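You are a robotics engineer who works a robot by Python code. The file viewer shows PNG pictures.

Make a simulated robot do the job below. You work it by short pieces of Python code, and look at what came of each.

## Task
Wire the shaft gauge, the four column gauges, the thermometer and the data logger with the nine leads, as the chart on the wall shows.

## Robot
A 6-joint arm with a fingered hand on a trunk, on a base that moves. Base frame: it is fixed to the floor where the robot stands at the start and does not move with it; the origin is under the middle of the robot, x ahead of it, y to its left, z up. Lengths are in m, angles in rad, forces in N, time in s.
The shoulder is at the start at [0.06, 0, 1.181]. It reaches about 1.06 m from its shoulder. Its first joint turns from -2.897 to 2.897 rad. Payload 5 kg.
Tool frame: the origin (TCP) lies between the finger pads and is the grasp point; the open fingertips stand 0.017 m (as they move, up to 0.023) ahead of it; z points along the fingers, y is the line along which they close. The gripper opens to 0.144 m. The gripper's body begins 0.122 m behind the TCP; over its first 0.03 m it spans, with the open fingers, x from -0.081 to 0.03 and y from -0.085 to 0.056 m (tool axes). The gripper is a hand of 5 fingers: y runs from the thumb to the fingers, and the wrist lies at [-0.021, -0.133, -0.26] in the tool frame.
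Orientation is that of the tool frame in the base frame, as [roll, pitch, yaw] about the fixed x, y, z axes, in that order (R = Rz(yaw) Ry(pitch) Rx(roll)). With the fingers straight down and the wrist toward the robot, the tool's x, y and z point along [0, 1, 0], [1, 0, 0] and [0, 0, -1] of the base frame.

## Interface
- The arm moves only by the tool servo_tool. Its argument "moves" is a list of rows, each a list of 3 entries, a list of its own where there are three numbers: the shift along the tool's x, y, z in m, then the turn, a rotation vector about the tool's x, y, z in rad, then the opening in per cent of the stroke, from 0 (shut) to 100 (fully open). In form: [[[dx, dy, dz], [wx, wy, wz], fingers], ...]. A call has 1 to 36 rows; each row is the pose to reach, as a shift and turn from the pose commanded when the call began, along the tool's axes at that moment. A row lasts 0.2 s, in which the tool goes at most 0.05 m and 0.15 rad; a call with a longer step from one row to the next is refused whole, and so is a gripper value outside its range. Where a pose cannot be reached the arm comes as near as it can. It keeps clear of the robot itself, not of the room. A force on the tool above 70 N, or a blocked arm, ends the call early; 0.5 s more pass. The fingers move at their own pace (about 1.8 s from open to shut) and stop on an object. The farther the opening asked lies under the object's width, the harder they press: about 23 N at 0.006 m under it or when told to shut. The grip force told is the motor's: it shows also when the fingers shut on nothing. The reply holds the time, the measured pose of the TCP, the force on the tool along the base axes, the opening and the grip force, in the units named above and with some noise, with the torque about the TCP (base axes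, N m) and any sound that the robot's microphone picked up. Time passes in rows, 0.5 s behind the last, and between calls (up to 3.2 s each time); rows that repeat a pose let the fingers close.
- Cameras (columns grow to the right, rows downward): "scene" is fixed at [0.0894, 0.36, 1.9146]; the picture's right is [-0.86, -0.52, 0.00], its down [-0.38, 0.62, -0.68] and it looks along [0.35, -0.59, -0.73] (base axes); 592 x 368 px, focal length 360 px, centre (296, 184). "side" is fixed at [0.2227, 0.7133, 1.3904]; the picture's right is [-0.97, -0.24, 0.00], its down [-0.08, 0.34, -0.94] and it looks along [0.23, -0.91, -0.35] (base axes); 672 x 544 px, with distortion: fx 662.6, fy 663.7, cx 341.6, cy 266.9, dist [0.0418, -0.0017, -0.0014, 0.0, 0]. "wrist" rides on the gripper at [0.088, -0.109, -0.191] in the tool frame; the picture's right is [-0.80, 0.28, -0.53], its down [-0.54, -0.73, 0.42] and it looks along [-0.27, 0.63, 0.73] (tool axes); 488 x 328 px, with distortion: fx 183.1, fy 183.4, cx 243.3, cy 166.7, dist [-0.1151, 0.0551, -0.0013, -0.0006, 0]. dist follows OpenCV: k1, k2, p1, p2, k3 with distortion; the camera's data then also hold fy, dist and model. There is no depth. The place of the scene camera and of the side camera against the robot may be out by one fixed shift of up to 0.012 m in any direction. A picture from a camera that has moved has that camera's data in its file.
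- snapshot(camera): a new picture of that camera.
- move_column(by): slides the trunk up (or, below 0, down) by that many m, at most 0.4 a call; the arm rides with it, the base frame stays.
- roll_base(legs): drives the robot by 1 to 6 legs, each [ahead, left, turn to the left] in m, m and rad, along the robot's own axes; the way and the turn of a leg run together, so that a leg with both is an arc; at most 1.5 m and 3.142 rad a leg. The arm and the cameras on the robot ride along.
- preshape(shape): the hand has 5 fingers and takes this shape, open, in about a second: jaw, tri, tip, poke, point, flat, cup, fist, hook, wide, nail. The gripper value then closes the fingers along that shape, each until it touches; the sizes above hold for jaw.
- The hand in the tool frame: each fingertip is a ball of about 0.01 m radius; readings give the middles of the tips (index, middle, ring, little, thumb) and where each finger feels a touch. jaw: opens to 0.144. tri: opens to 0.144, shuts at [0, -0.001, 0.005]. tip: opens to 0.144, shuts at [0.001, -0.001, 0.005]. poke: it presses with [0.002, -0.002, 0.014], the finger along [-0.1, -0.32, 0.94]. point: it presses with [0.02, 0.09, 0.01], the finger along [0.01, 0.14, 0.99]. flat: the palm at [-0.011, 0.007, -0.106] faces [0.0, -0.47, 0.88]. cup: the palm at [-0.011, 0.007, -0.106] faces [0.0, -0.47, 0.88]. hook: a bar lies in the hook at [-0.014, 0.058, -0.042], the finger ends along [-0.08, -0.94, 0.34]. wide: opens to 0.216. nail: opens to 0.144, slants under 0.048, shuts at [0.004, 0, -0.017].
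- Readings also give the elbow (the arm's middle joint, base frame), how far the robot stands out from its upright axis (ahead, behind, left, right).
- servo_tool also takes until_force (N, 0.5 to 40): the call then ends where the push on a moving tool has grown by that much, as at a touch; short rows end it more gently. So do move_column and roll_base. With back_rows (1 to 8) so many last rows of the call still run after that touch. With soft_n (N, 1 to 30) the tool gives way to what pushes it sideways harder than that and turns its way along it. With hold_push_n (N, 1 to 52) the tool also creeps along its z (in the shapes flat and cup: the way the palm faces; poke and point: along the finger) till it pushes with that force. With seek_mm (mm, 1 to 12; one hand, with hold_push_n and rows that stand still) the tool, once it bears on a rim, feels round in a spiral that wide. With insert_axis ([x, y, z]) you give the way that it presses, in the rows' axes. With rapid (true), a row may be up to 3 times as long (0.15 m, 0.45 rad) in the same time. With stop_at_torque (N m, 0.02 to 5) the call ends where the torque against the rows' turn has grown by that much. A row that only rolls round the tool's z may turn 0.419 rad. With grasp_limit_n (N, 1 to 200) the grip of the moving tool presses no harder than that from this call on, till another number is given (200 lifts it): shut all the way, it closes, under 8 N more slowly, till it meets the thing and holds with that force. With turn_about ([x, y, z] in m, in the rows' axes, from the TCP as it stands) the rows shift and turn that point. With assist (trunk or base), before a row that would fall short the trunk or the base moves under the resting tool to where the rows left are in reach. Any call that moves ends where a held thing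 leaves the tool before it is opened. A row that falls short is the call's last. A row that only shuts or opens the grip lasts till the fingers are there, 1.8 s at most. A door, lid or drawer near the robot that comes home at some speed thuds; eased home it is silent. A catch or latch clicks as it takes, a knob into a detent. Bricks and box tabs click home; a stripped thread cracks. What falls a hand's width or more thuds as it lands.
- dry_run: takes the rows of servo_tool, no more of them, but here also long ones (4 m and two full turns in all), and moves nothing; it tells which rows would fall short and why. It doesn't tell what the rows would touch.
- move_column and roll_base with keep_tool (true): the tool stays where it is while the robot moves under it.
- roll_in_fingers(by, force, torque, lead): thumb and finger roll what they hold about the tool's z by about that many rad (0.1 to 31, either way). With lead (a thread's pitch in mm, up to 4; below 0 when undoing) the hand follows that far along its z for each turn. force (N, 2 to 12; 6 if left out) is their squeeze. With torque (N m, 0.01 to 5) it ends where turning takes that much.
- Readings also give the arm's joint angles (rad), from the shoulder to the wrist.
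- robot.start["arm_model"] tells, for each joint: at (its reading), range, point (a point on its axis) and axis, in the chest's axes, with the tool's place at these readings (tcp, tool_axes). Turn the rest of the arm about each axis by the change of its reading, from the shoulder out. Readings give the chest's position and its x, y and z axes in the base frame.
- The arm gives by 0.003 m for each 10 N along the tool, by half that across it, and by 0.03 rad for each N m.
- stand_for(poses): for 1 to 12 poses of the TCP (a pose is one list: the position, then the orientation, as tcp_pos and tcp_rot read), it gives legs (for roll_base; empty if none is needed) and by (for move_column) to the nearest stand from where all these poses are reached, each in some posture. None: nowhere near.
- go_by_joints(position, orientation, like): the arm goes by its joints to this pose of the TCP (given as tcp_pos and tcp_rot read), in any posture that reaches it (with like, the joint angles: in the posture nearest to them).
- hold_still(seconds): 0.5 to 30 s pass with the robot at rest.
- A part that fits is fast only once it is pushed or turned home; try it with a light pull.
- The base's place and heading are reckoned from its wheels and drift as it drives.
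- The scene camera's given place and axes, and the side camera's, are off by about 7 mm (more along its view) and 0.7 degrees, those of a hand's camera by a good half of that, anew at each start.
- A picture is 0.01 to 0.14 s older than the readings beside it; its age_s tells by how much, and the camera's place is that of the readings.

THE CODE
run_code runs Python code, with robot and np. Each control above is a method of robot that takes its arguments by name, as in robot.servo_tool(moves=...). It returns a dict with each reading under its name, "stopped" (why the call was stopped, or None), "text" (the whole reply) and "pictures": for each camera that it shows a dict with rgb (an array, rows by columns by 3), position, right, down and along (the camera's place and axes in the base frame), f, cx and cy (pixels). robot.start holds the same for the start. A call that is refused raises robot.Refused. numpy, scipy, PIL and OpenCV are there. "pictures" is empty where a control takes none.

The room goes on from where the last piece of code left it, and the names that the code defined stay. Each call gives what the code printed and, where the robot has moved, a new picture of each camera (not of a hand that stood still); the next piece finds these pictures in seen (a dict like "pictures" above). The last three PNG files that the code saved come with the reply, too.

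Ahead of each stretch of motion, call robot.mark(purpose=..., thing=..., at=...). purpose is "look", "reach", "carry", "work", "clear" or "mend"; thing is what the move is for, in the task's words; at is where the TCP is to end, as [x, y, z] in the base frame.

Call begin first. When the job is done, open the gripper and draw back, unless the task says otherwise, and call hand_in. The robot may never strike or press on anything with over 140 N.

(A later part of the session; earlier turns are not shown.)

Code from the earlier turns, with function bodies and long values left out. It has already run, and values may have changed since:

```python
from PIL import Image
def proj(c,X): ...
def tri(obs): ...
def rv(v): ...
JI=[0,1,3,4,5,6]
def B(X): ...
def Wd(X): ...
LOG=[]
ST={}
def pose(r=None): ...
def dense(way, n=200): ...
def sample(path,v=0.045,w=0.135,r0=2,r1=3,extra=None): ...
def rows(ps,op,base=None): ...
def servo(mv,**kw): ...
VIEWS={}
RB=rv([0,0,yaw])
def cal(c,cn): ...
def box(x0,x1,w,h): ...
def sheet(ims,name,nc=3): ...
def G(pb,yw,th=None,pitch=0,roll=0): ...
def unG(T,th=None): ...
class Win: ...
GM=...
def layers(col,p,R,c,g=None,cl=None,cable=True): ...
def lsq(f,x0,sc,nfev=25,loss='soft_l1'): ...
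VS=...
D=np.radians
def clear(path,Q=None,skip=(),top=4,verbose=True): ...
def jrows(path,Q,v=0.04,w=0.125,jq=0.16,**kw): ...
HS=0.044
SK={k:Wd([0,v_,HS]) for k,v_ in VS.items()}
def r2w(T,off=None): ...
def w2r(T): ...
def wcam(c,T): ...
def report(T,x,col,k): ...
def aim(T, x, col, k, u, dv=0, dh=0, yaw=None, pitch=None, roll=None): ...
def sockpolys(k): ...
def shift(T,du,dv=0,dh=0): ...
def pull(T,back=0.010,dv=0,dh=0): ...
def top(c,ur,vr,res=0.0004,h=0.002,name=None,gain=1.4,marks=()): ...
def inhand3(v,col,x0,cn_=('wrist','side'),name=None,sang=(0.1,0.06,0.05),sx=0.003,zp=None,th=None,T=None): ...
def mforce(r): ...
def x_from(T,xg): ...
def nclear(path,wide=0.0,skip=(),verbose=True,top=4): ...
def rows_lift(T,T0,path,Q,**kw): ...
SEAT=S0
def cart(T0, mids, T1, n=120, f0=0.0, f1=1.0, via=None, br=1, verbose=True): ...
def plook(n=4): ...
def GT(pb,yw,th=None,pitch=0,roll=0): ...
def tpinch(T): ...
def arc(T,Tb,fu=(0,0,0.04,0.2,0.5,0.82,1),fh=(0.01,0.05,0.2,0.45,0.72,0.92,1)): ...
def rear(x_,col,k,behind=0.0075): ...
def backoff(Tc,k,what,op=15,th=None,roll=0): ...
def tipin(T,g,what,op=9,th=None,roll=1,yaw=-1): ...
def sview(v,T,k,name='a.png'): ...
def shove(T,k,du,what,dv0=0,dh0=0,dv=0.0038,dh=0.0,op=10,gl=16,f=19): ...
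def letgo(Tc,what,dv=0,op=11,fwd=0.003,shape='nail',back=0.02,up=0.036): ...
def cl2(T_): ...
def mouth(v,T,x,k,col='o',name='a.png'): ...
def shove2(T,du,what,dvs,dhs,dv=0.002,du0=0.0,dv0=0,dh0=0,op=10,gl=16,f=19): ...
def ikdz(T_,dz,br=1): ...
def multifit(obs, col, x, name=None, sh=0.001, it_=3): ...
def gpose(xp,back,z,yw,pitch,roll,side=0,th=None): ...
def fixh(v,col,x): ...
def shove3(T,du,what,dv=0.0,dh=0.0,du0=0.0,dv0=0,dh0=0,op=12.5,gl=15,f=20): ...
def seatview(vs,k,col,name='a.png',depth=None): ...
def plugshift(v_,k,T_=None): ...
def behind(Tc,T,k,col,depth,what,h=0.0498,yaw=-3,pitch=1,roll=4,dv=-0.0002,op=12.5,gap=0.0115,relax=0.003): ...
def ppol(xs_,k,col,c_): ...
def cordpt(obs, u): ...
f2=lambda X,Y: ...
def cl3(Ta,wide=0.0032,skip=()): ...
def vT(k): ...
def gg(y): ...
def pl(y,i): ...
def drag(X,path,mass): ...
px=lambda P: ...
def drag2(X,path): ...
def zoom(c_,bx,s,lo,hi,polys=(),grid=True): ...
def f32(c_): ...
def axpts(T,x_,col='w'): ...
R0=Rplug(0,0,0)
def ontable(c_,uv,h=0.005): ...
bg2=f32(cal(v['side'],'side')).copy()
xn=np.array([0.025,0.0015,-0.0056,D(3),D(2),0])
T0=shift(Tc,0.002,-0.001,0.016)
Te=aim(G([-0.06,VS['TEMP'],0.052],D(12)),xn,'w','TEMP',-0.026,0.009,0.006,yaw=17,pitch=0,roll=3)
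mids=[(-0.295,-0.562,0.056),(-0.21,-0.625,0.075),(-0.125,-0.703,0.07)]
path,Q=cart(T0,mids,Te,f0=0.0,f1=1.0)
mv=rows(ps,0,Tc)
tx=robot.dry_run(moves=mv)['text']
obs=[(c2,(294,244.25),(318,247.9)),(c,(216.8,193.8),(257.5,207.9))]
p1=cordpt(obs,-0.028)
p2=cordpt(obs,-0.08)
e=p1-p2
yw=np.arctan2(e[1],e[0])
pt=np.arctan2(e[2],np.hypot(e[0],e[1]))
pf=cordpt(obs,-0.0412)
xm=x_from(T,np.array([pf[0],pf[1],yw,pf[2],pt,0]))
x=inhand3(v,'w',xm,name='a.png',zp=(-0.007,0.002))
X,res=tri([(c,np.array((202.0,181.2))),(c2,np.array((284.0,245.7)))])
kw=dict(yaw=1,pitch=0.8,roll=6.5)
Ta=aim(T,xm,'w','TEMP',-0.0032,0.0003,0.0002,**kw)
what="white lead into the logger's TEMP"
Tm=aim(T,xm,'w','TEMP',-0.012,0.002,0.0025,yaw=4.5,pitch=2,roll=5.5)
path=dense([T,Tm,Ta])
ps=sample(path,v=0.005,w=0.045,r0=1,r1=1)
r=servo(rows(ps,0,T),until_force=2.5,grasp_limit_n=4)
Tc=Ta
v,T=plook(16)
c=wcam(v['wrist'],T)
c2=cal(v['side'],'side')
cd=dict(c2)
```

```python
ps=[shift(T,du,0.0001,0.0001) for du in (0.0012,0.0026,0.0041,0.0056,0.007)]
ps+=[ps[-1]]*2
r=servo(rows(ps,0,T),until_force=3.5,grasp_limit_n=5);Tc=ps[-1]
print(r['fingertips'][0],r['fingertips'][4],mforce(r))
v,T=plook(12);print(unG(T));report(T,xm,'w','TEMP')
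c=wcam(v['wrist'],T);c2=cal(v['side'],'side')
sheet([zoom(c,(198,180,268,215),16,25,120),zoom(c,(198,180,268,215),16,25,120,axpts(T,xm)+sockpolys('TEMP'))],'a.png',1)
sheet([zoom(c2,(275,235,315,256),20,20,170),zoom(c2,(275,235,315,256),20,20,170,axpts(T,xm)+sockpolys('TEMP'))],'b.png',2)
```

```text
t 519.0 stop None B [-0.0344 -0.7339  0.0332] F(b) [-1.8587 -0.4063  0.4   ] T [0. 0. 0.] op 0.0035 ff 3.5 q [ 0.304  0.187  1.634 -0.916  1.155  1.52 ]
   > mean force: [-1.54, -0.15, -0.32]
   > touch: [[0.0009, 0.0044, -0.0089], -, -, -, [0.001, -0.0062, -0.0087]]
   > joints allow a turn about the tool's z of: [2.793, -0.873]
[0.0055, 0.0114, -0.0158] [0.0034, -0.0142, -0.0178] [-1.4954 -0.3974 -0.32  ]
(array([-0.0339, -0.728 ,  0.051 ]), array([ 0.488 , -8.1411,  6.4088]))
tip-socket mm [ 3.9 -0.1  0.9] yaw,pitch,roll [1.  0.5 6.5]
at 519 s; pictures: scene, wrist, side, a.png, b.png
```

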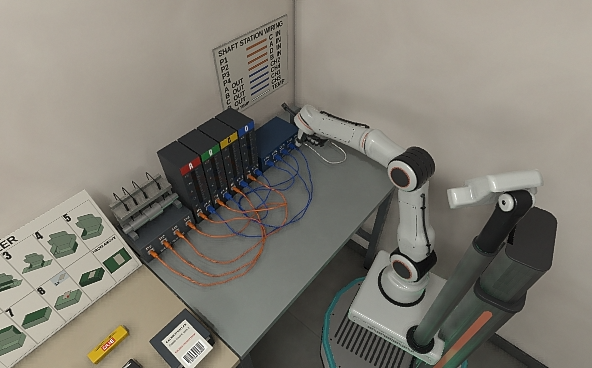

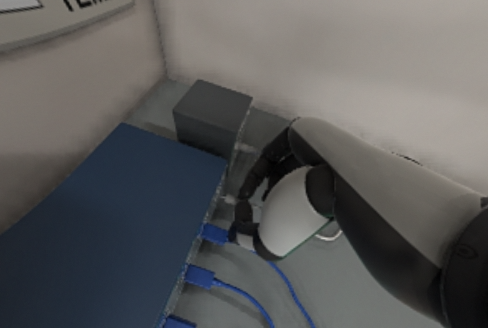

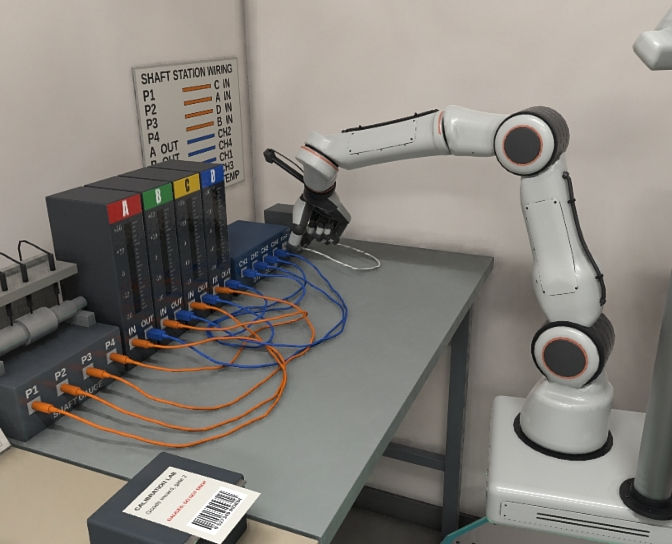

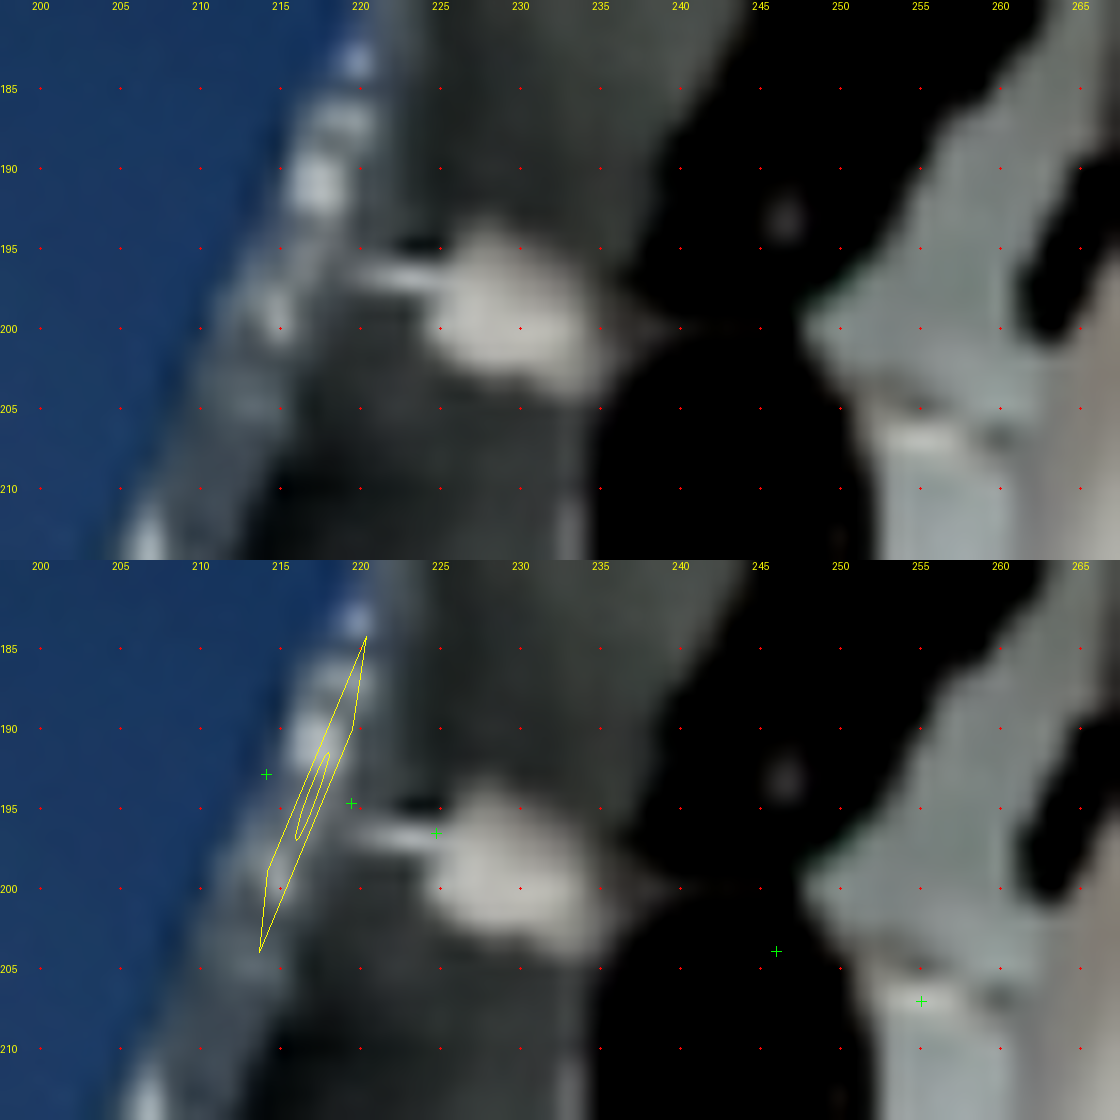

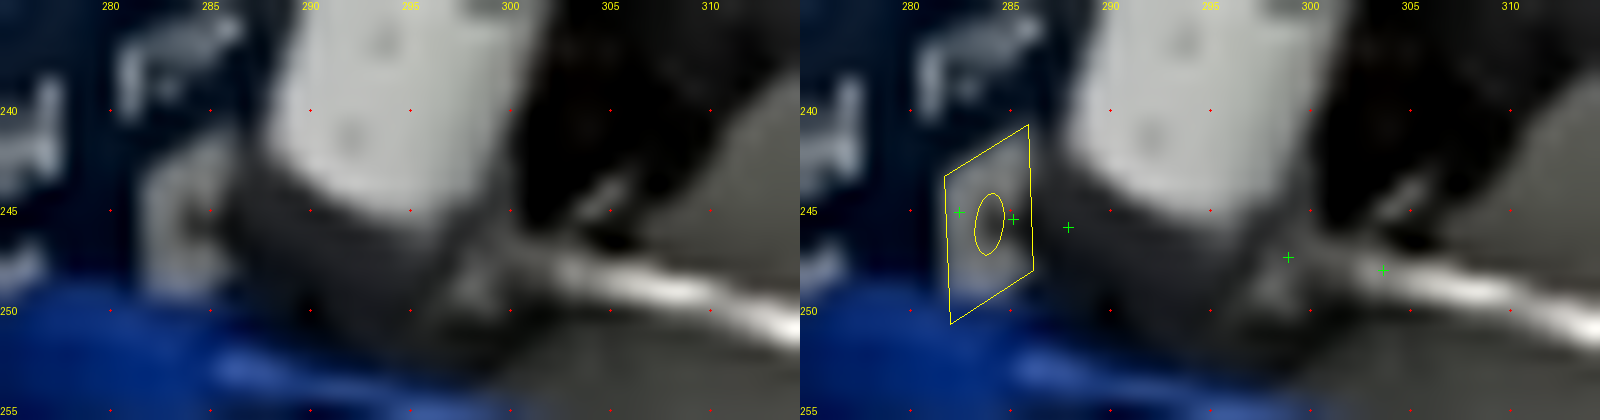

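```python
def rollabout(T_,k,deg):
    c_=Wd([0,VS[k],HS]);Q_=RB@rv([D(deg),0,0])@RB.T;return c_+Q_@(T_[0]-c_),Q_@T_[1]
ps=[rollabout(shift(T,du,dv,dh),'TEMP',rl) for du,dv,dh,rl in ((0.0012,0.0003,0.0001,0.2),(0.003,0.0006,0.0003,0.5),(0.0055,0.0008,0.0004,0.8),(0.008,0.0008,0.0004,1),(0.0105,0.0008,0.0004,1),(0.013,0.0008,0.0004,1),(0.0155,0.0008,0.0004,1),(0.018,0.0008,0.0004,1))]
ps+=[ps[-1]]*2
print(unG(ps[-1]),cl3(ps[-1],-0.002))
robot.mark(purpose='work',thing=what,at=[float(a) for a in w2r(shift(ps[-1],-0.003))[0]])
r=servo(rows(ps,0,T),until_force=17,grasp_limit_n=25);Tc=ps[-1]
print(r['fingertips'][0],r['fingertips'][4],mforce(r))
v,T=plook(12);print(unG(T),unG(Tc))
c=wcam(v['wrist'],T);c2=cal(v['side'],'side')
full=[X for X,_ in layers('w',SK['TEMP'],R0,c,cable=False) if len(X)>4]
sheet([zoom(c,(203,180,273,215),16,20,110),zoom(c,(203,180,273,215),16,20,110,full+sockpolys('TEMP'))],'a.png',1)
```

```text
(array([-0.0159, -0.7273,  0.0514]), array([ 0.631 , -8.1313,  7.4189])) [24.9, 2.6, 119.8]
t 521.2 stop None B [-0.0207 -0.7312  0.035 ] F(b) [-16.5028   1.1432  -0.3   ] T [ 0.0047 -0.0904 -0.06  ] op 0.0017 ff 22.4 q [ 0.305  0.229  1.578 -0.895  1.169  1.504]
   > mean force: [-15.36, 4.35, -0.6]
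   > touch: [[0.0019, 0.0045, -0.0096], -, -, -, [-0.0003, -0.0059, -0.0087]]
   > joints allow a turn about the tool's z of: [1.396, -0.873]
   > heard: snap
[0.0053, 0.0106, -0.0154] [0.0004, -0.0128, -0.0177] [-15.8616   1.8057  -0.6   ]
(array([-0.0197, -0.7261,  0.0523]), array([ 0.2961, -7.8509,  7.4952])) (array([-0.0159, -0.7273,  0.0514]), array([ 0.631 , -8.1313,  7.4189]))
at 521 s; pictures: scene, wrist, side, a.png
```

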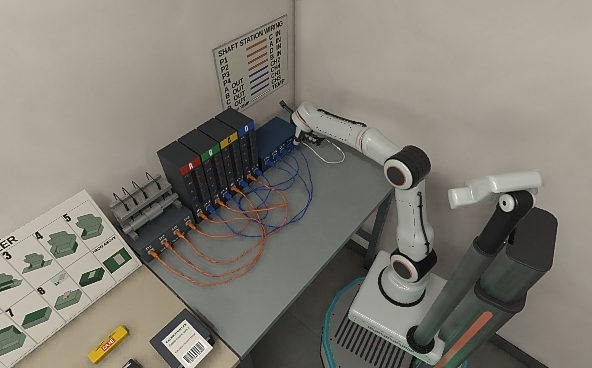

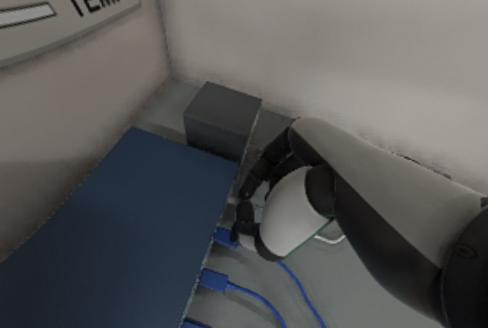

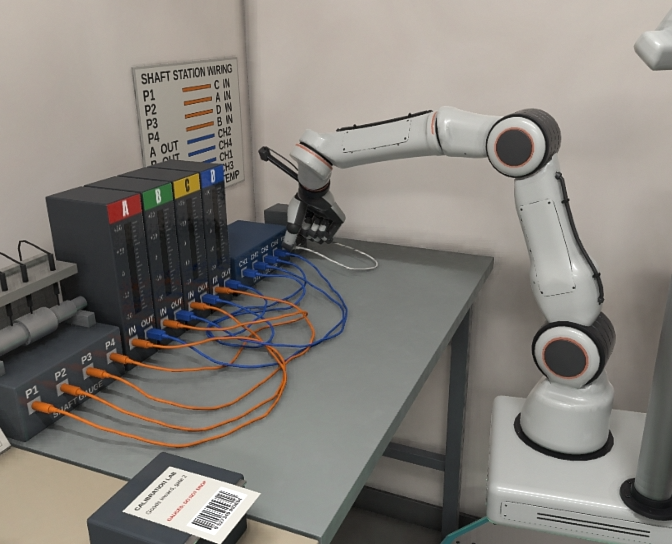

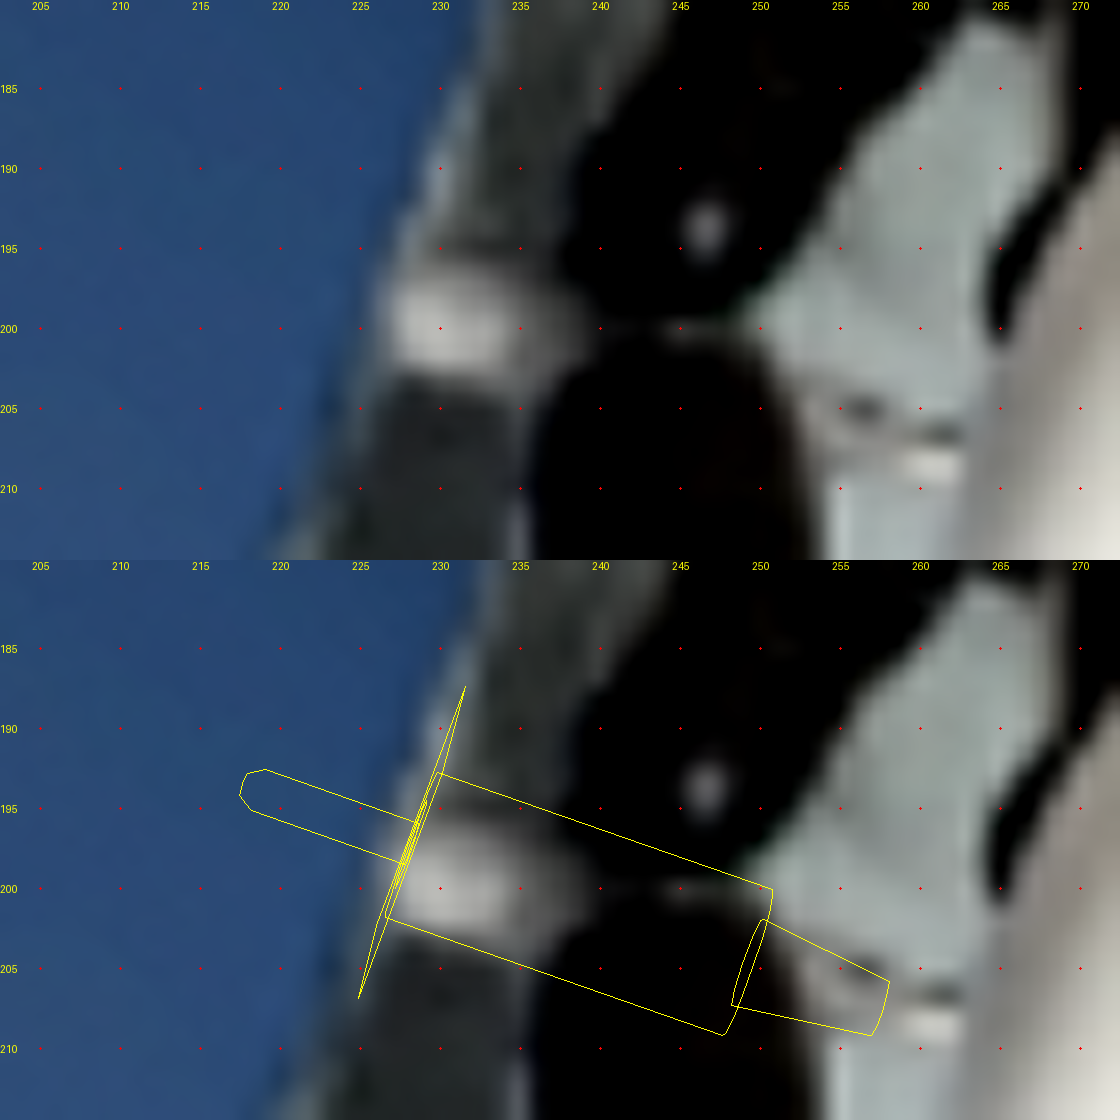

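```python
robot.mark(purpose='work',thing="light pull on the plug in TEMP",at=[float(a) for a in w2r(shift(T,-0.005))[0]])
f=pull(Tc,0.0102,0.0005,0);Tc=shift(Tc,-0.0102,0.0005,0)
print(f,mforce(ST),ST['fingertips'][0],ST['fingertips'][4])
v,T=plook(12);print(unG(T),unG(Tc))
c=wcam(v['wrist'],T)
sheet([zoom(c,(203,180,273,215),16,20,110),zoom(c,(203,180,273,215),16,20,110,full+sockpolys('TEMP'))],'a.png',1)
```

```text
t 522.7 stop None B [-0.025  -0.7315  0.034 ] F(b) [ 3.5247  2.605  -0.4   ] T [0.0002 0.0608 0.06  ] op 0.0007 ff 23.1 q [ 0.307  0.211  1.599 -0.894  1.159  1.508]
   > mean force: [3.09, -0.26, -0.62]
   > touch: [[0.0021, 0.0027, -0.009], -, -, -, [0.0031, -0.0063, -0.0089]]
   > joints allow a turn about the tool's z of: [1.571, -0.873]
3.524734791766014 [ 3.0913  0.2437 -0.62  ] [0.0052, 0.0098, -0.0157] [0.005, -0.0137, -0.0165]
(array([-0.0242, -0.727 ,  0.0522]), array([ 0.4408, -7.7426,  7.3791])) (array([-0.0261, -0.7268,  0.0514]), array([ 0.631 , -8.1313,  7.4189]))
at 523 s; pictures: scene, wrist, side, a.png
```

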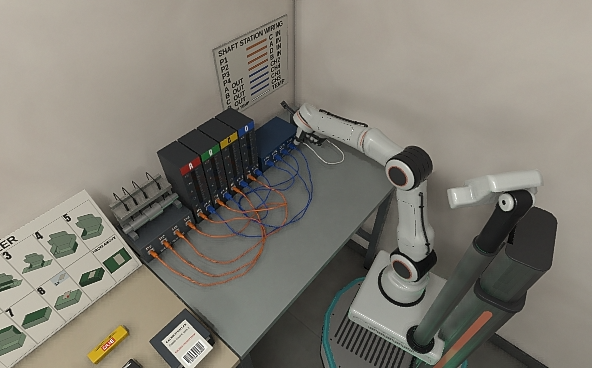

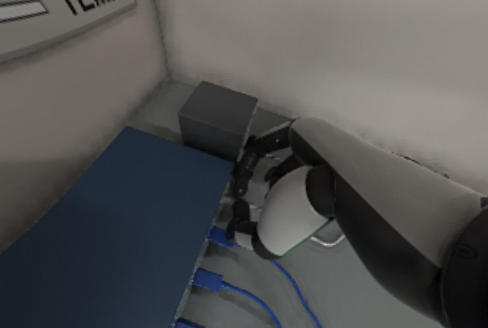

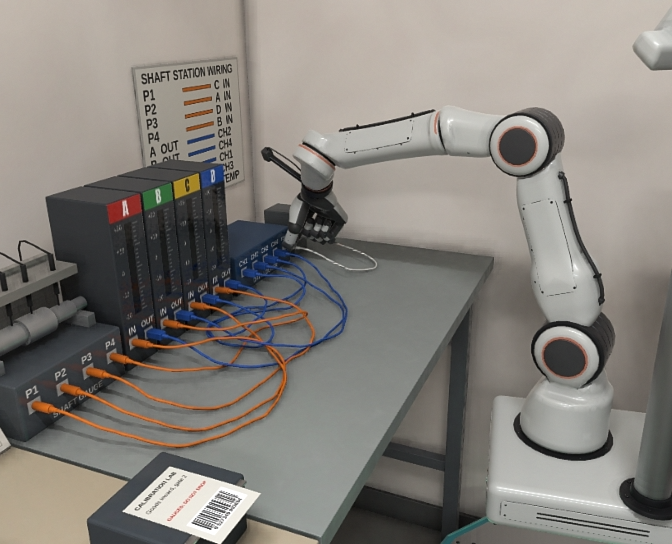

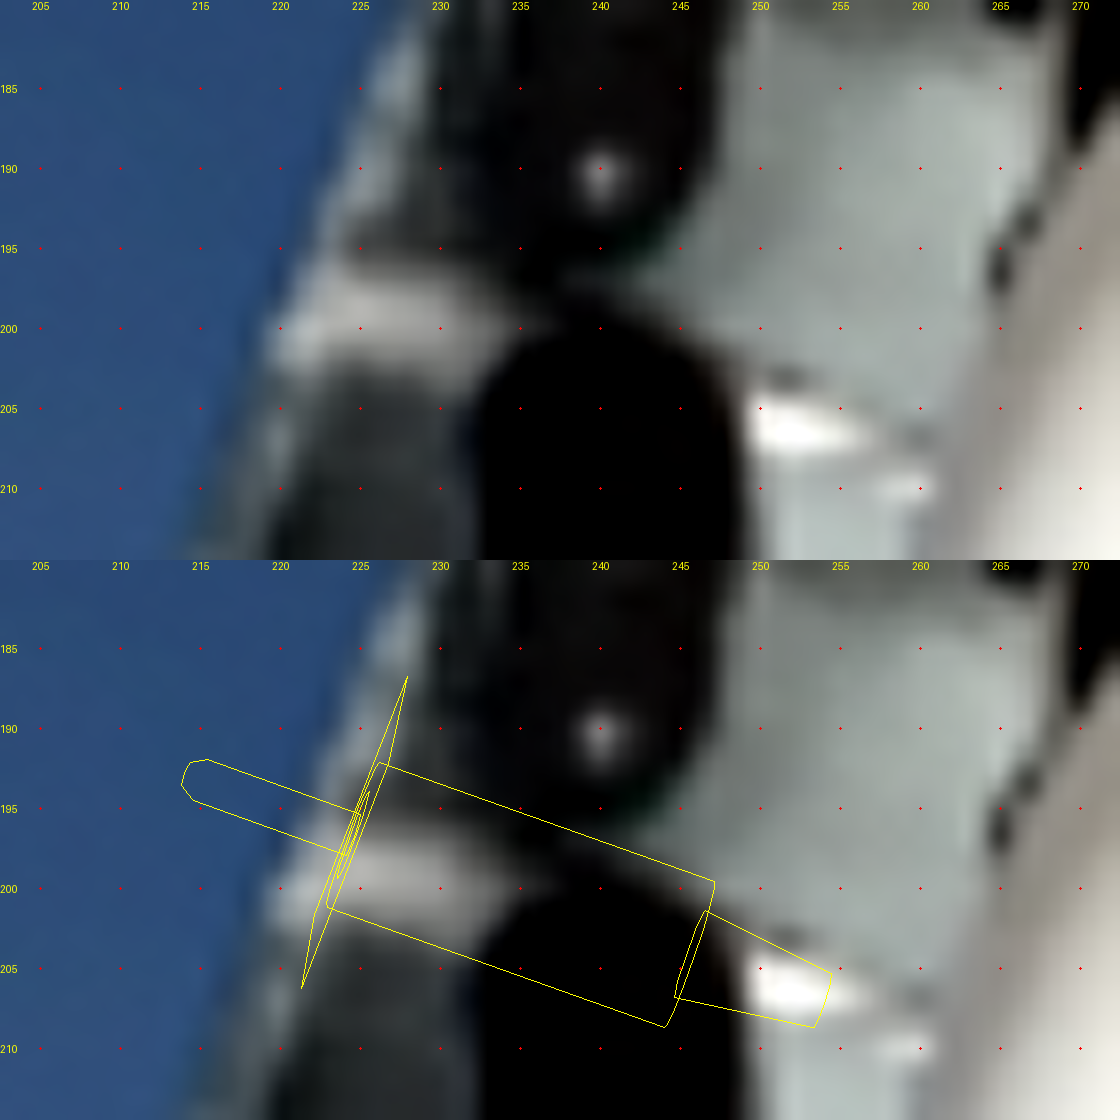

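```python
SEAT['TEMP']='w'
Tr=shift(Tc,0.0015,-0.0005,0.0003)
T0=shift(Tr,-0.008,-0.001,0.02)
Tf=G([-0.24,-0.70,0.2],D(0),None,D(-4),D(2))
path,Q=cart(T0,[(-0.08,-0.724,0.115),(-0.16,-0.712,0.17)],Tf,f0=0.1,f1=1.0)
ps=[shift(Tr,-0.0005,-0.0005,0.003),shift(Tr,-0.003,-0.001,0.01),T0]+jrows(path,Q,r0=1)
ops=[float(np.interp(unG(p_)[0][2],[0.055,0.07,0.10,0.17],[8,12,25,100])) for p_ in ps]
tx=robot.dry_run(moves=rows(ps,ops,Tc))['text'];print(len(ps),np.round(ops),tx[:30]);assert tx.startswith('every')
robot.mark(purpose='clear',thing="plug in TEMP",at=[float(a) for a in w2r(Tf)[0]])
r=servo(rows([Tr,Tr],8,Tc));print(r['fingertips'][0],r['fingertips'][4])
assert r['finger_force']<2
r=servo(rows(ps+[ps[-1]]*2,ops+[100,100],Tr))
v,T=plook(16);print(unG(T))
c=wcam(v['wrist'],T);c2=cal(v['side'],'side')
zoom(c2,(15,215,345,460),4.6,10,210,grid=False).save('a.png')
zoom(c2,(190,205,345,310),10,10,210,grid=False).save('b.png')
top(cal(v['scene'],'scene'),(-0.45,0.05),(0.05,-0.9),res=0.0007,name='c.png')
```

```text
clear [(('thumb', 'logger'), 0.022, 0), (('ip', 'logger'), 0.022, 0), (('idx', 'logger'), 0.022, 0), (('dip', 'thermo'), 0.023, 0), (('pip', 'thermo'), 0.029, 0)]
plug clear mm [(('idx', 'TEMP'), 14.9, 0), (('thumb', 'TEMP'), 16.0, 0), (('thumb', 'CH4'), 22.3, 0), (('idx2', 'TEMP'), 33.3, 0)]
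qmin [ 0.27 -0.45  1.58 -1.02  1.2   1.3 ] qmax [ 0.32  0.19  1.95 -0.89  1.43  1.45]
12 [  8.  10.  13.  18.  33.  57.  79.  99. 100. 100. 100. 100.] every row is in reach
fingerti
t 523.8 stop None B [-0.0249 -0.7319  0.0345] F(b) [ 0.4286  0.4757 -0.6   ] T [0.0116 0.0526 0.02  ] op 0.0099 ff 0.1 q [ 0.307  0.213  1.597 -0.894  1.159  1.506]
   > joints allow a turn about the tool's z of: [1.571, -0.873]
[0.0153, 0.0129, -0.0161] [0.0048, -0.0183, -0.0169]
t 527.6 stop None B [-0.2386 -0.7059  0.1808] F(b) [0.8234 0.5404 0.    ] T [0.0296 0.0049 0.02  ] op 0.1371 ff 0.0 q [ 0.264 -0.454  1.948 -1.023  1.435  1.314]
   > mean force: [-0.16, -0.15, 0.05]
   > joints allow a turn about the tool's z of: [2.967, 0.0]
(array([-0.2388, -0.6996,  0.199 ]), array([-0.0833, -3.7505,  2.1313]))
at 530 s; pictures: scene, wrist, side, a.png, b.png, c.png
```

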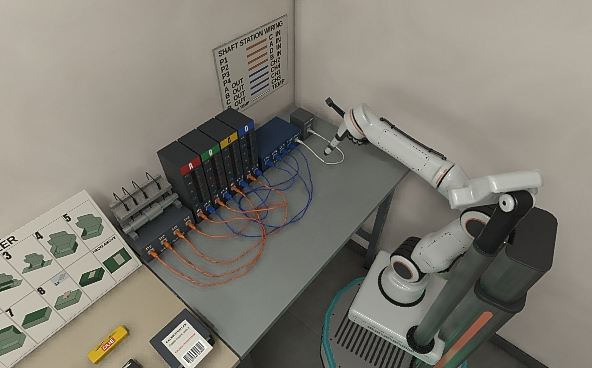

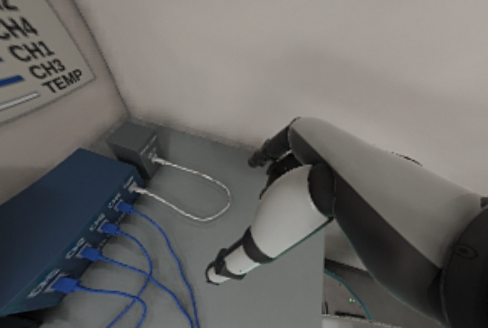

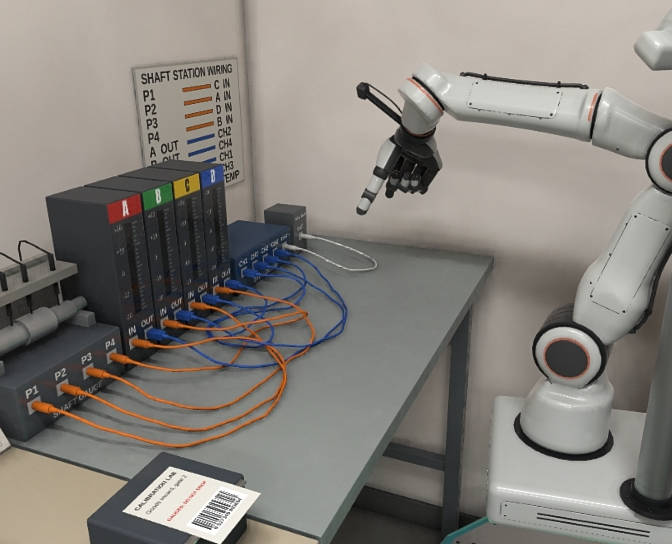

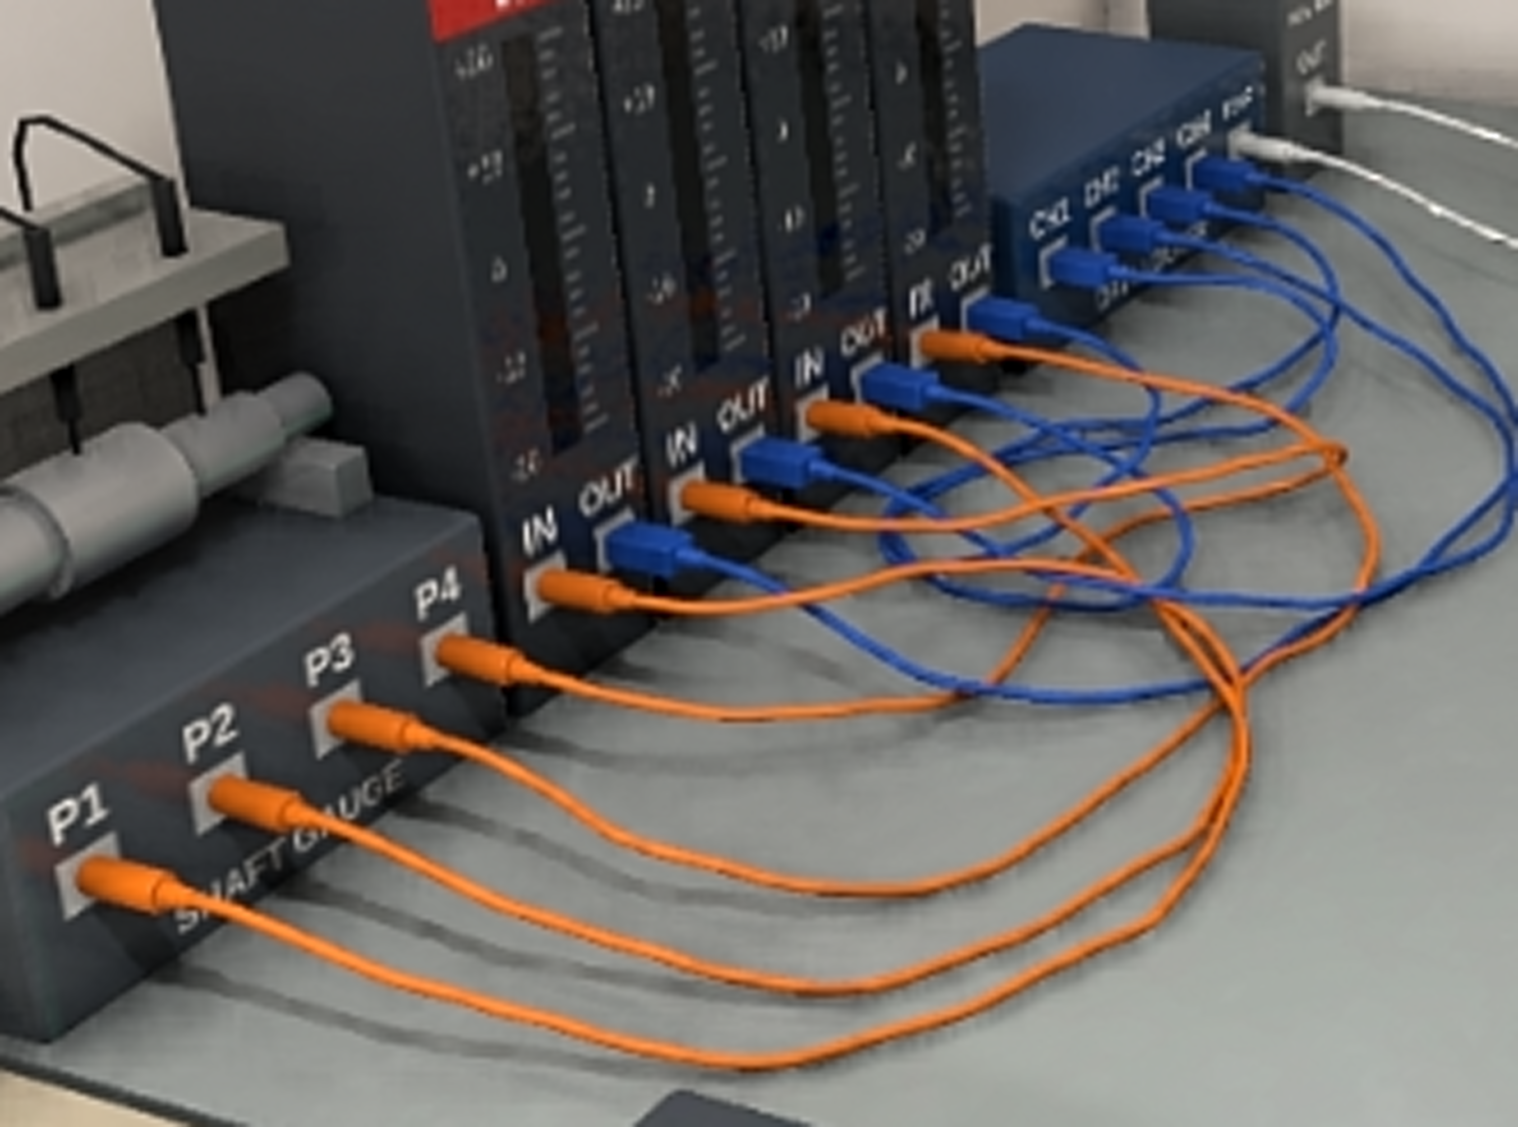

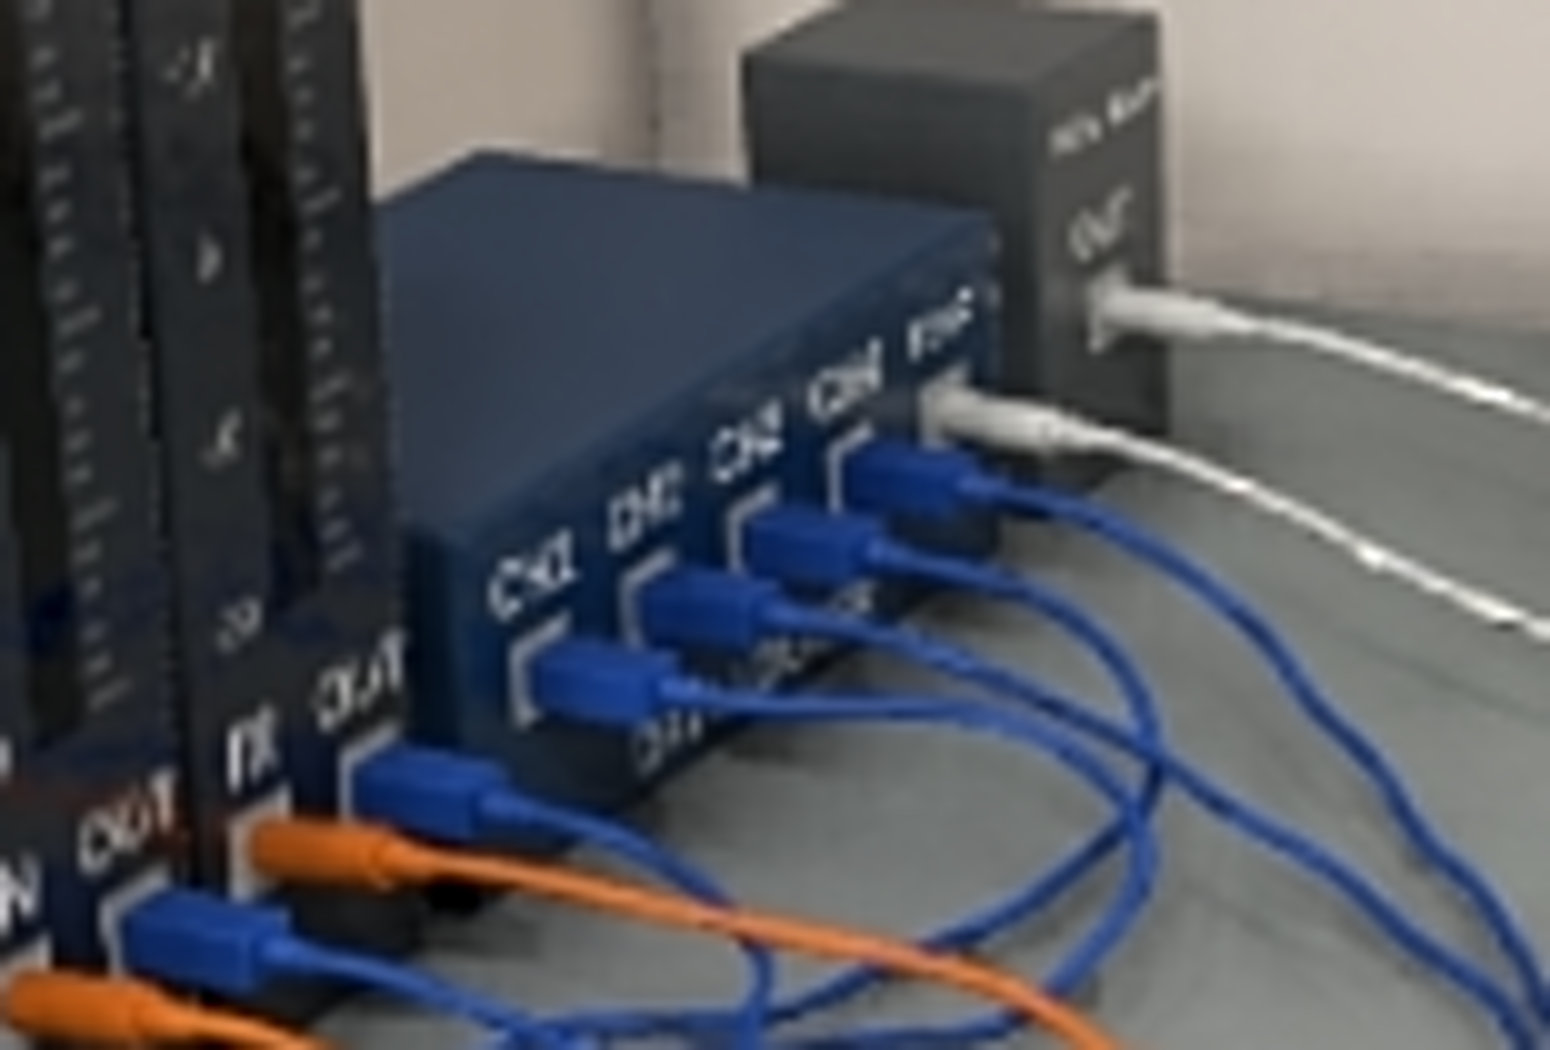

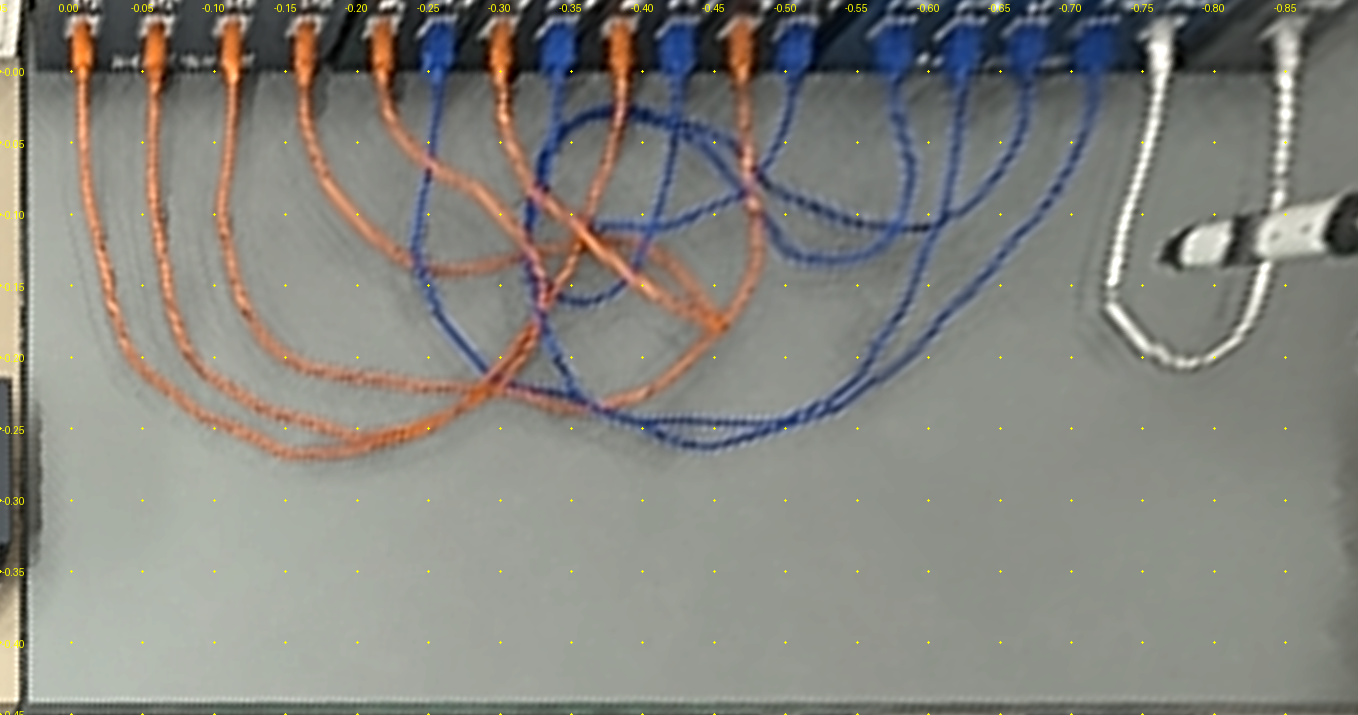

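```python
out={}
for k,col in SEAT.items():
    p0=SK[k];y=np.zeros(2)
    pl=lambda y:(p0+RB@[y[0],0,y[1]],R0)
    for it in range(2):
        p,R_=pl(y);w=Win(c2,p+box(-GM[col][0]-0.008,-0.002,GM[col][1],GM[col][2])@R_.T,2.0,[],1.0);cl=(c2['position']-p)@R_
        y,sg,c_=lsq(lambda y:w.res(layers(col,*pl(y),w.c,cl=cl)),y,[0.001,0.001])
    out[k]=(y*1000).round(1).tolist()
print({k:out[k] for k in VS})
print([(k,plugshift(v,k)) for k in ('CH1','CH2','CH3','CH4','TEMP','RT')])
ims=[]
for k in VIEWS:
    t=VIEWS[k]['st']['time']
    for t0 in (272.8,306.2,339.9,369.6):
        if abs(t-t0)<0.05 and 'scene' in VIEWS[k] and len(ims)<4 and not any(a[0]==t0 for a in ims):
            ims.append((t0,top(cal(VIEWS[k]['scene'],'scene'),(-0.4,0.05),(0.05,-0.85),res=0.0012)))
print([a[0] for a in ims])
sheet([a[1] for a in ims],'a.png',2)
sheet([zoom(c2,(125,50,255,200),5,40,200,grid=False),zoom(cal(v['scene'],'scene'),(205,10,295,120),7,40,200,grid=False)],'b.png',2)
s0=robot.start['pictures']['scene']['rgb'] if 'pictures' in robot.start else None
sheet([Image.fromarray(s0.astype(np.uint8)),Image.fromarray(v['scene']['rgb'].astype(np.uint8))],'c.png',2)
```

```text
{'P1': [-1.4, 0.8], 'P2': [0.1, -1.1], 'P3': [-0.9, 0.3], 'P4': [0.3, -1.7], 'AI': [-0.9, 1.6], 'AO': [-0.7, -0.3], 'BI': [-1.4, 0.6], 'BO': [-1.1, 0.1], 'CI': [-0.7, 2.5], 'CO': [-0.9, 0.1], 'DI': [-0.9, 2.9], 'DO': [-1.1, -0.5], 'CH1': [-0.9, 0.1], 'CH2': [-1.6, 1.5], 'CH3': [0.2, -0.5], 'CH4': [-0.1, 0.4], 'TEMP': [3.0, -0.6], 'RT': [2.4, 0.4]}
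[('CH1', (array([-0.6,  1.3]), 2.4, array([ 58., 280.]), 1.02)), ('CH2', (array([-0.4,  2.5]), 0.4, array([ 85., 249.]), 0.83)), ('CH3', (array([-1.6,  2.4]), 2.0, array([104., 225.]), 0.74)), ('CH4', (array([-1.1,  2.6]), 0.9, array([119., 204.]), 0.67)), ('TEMP', (array([2.4, 2.7]), 1.4, array([133., 186.]), 1.79)), ('RT', (array([-1.9,  3.9]), 2.0, array([154., 157.]), 1.2))]
[272.8, 306.2, 339.9, 369.6]
at 530 s; pictures: a.png, b.png, c.png
```

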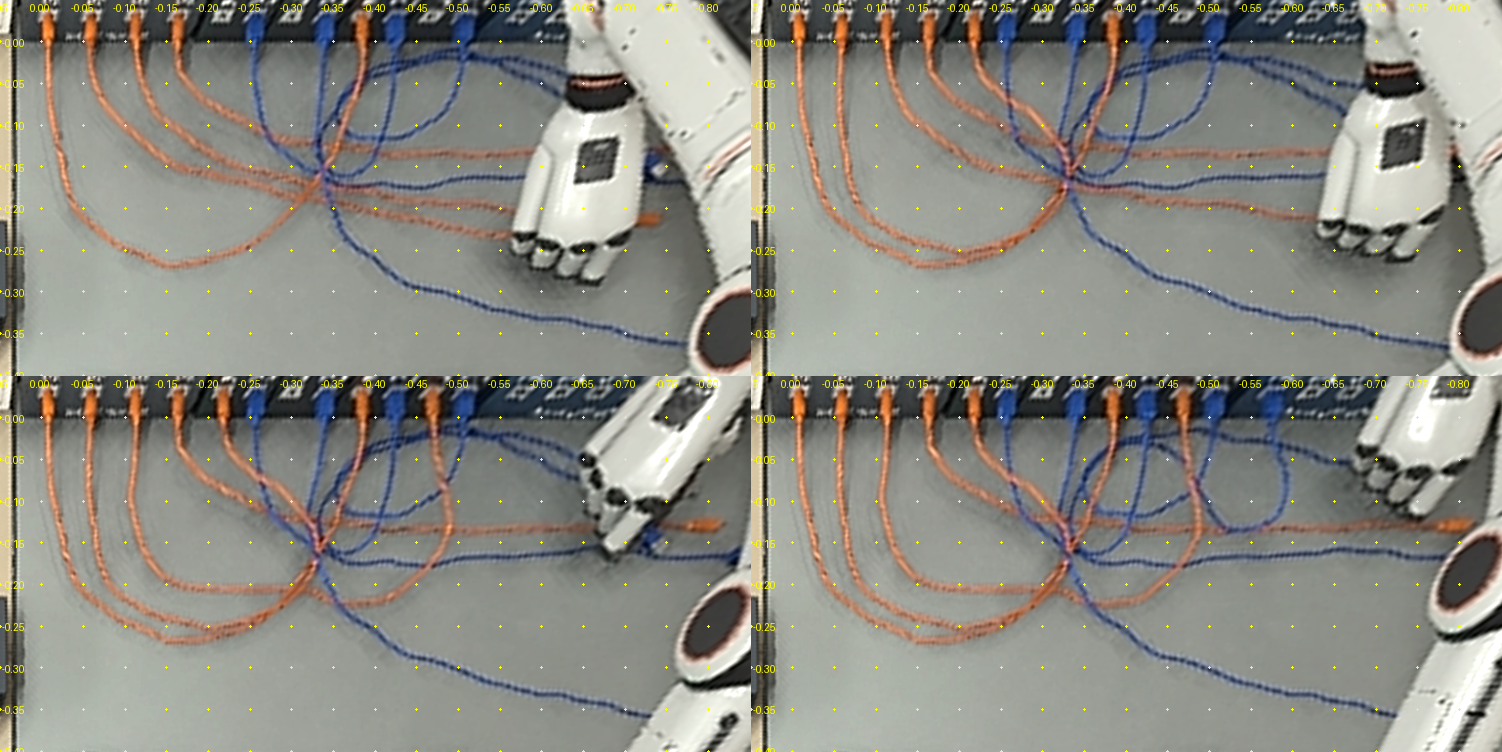

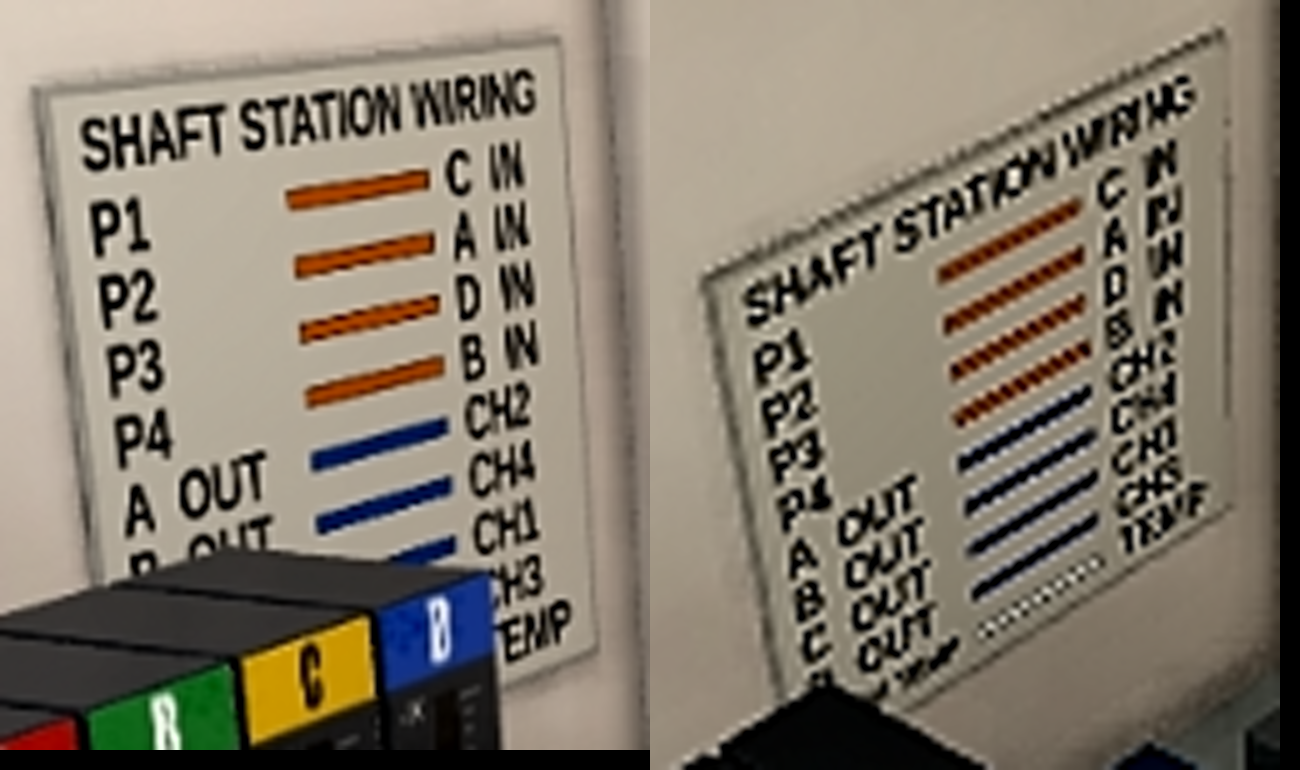

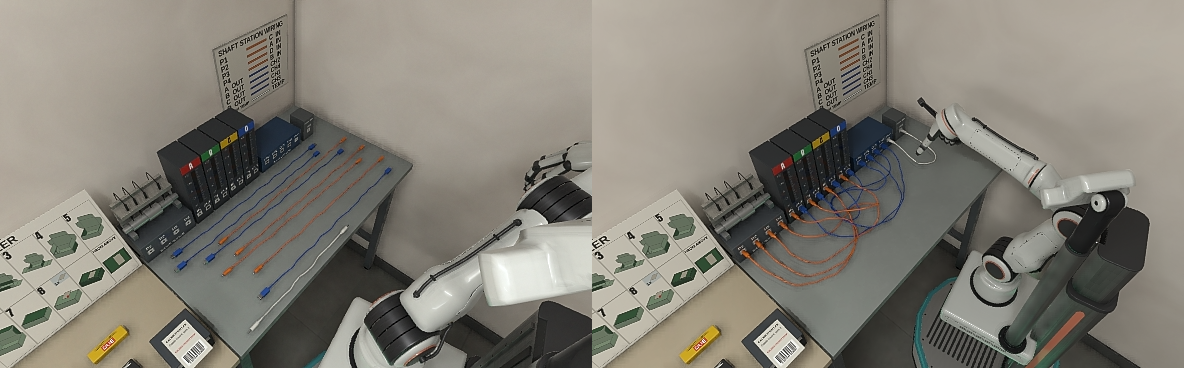

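```python
ts=[(k,VIEWS[k]['st']['time']) for k in VIEWS if 'scene' in VIEWS[k]]
print([(k,t) for k,t in ts if t<125])
print([(l['time'],'snap') for l in LOG if 'snap' in l['text']])
print([ (l['time'],[x for x in l['text'].split('\n') if x.startswith('heard')]) for l in LOG if 'heard' in l['text'] and 'snap' not in l['text']])
print(max(np.linalg.norm(l['force']) for l in LOG))
```

```text
[('v0', 0.0), ('v1', 6.0), ('v2', 9.8), ('v3', 12.0), ('v4', 14.0), ('v5', 15.4), ('v6', 17.6), ('v7', 20.1), ('v8', 23.0), ('v9', 25.8), ('v10', 27.9), ('v11', 29.9), ('v12', 34.7), ('v13', 36.0), ('v14', 38.4), ('v15', 40.4), ('v16', 41.6), ('v17', 43.2), ('v18', 44.3), ('v19', 45.4), ('v20', 51.3), ('v21', 54.5), ('v22', 56.0), ('v23', 58.4), ('v24', 62.2), ('v25', 67.4), ('v26', 69.2), ('v27', 70.8), ('v28', 72.2), ('v29', 73.6), ('v30', 80.7), ('v31', 84.9), ('v32', 86.7), ('v33', 90.8), ('p4b', 90.8), ('v34', 92.6), ('p4c', 94.5), ('p4d', 95.5), ('p4e', 97.3), ('p4f', 99.1), ('v35', 101.2), ('v36', 103.1), ('v37', 105.2), ('v38', 111.7), ('L4pre', 111.7), ('L4g', 116.1), ('v39', 117.8), ('v40', 121.8), ('aoc', 124.0)]
[(44.3, 'snap'), (73.6, 'snap'), (105.2, 'snap'), (125.8, 'snap'), (151.9, 'snap'), (171.3, 'snap'), (194.0, 'snap'), (226.2, 'snap'), (261.0, 'snap'), (292.7, 'snap'), (326.1, 'snap'), (356.3, 'snap'), (388.1, 'snap'), (414.0, 'snap'), (442.0, 'snap'), (469.5, 'snap'), (495.3, 'snap'), (521.2, 'snap')]
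[]
20.339862339750486
at 530 s; pictures: none, as the robot has not moved
```

```python
ims=[]
for k in ('v0','v22','v32','v51'):
    ims.append(top(cal(VIEWS[k]['scene'],'scene'),(-0.26,0.05),(0.0,-0.9),res=0.0008))
sheet(ims,'a.png',1)
ims=[]
for k in VIEWS:
    t=VIEWS[k]['st']['time']
    for t0 in (306.2,335.5,365.3,395.3):
        if abs(t-t0)<0.05 and not any(a[0]==t0 for a in ims):
            ims.append((t0,zoom(cal(VIEWS[k]['side'],'side'),(170,235,385,365),3.7,10,190,grid=False)))
print([a[0] for a in ims]);sheet([a[1] for a in ims],'b.png',2)
```

```text
[306.2, 335.5, 365.3, 395.3]
at 530 s; pictures: a.png, b.png
```

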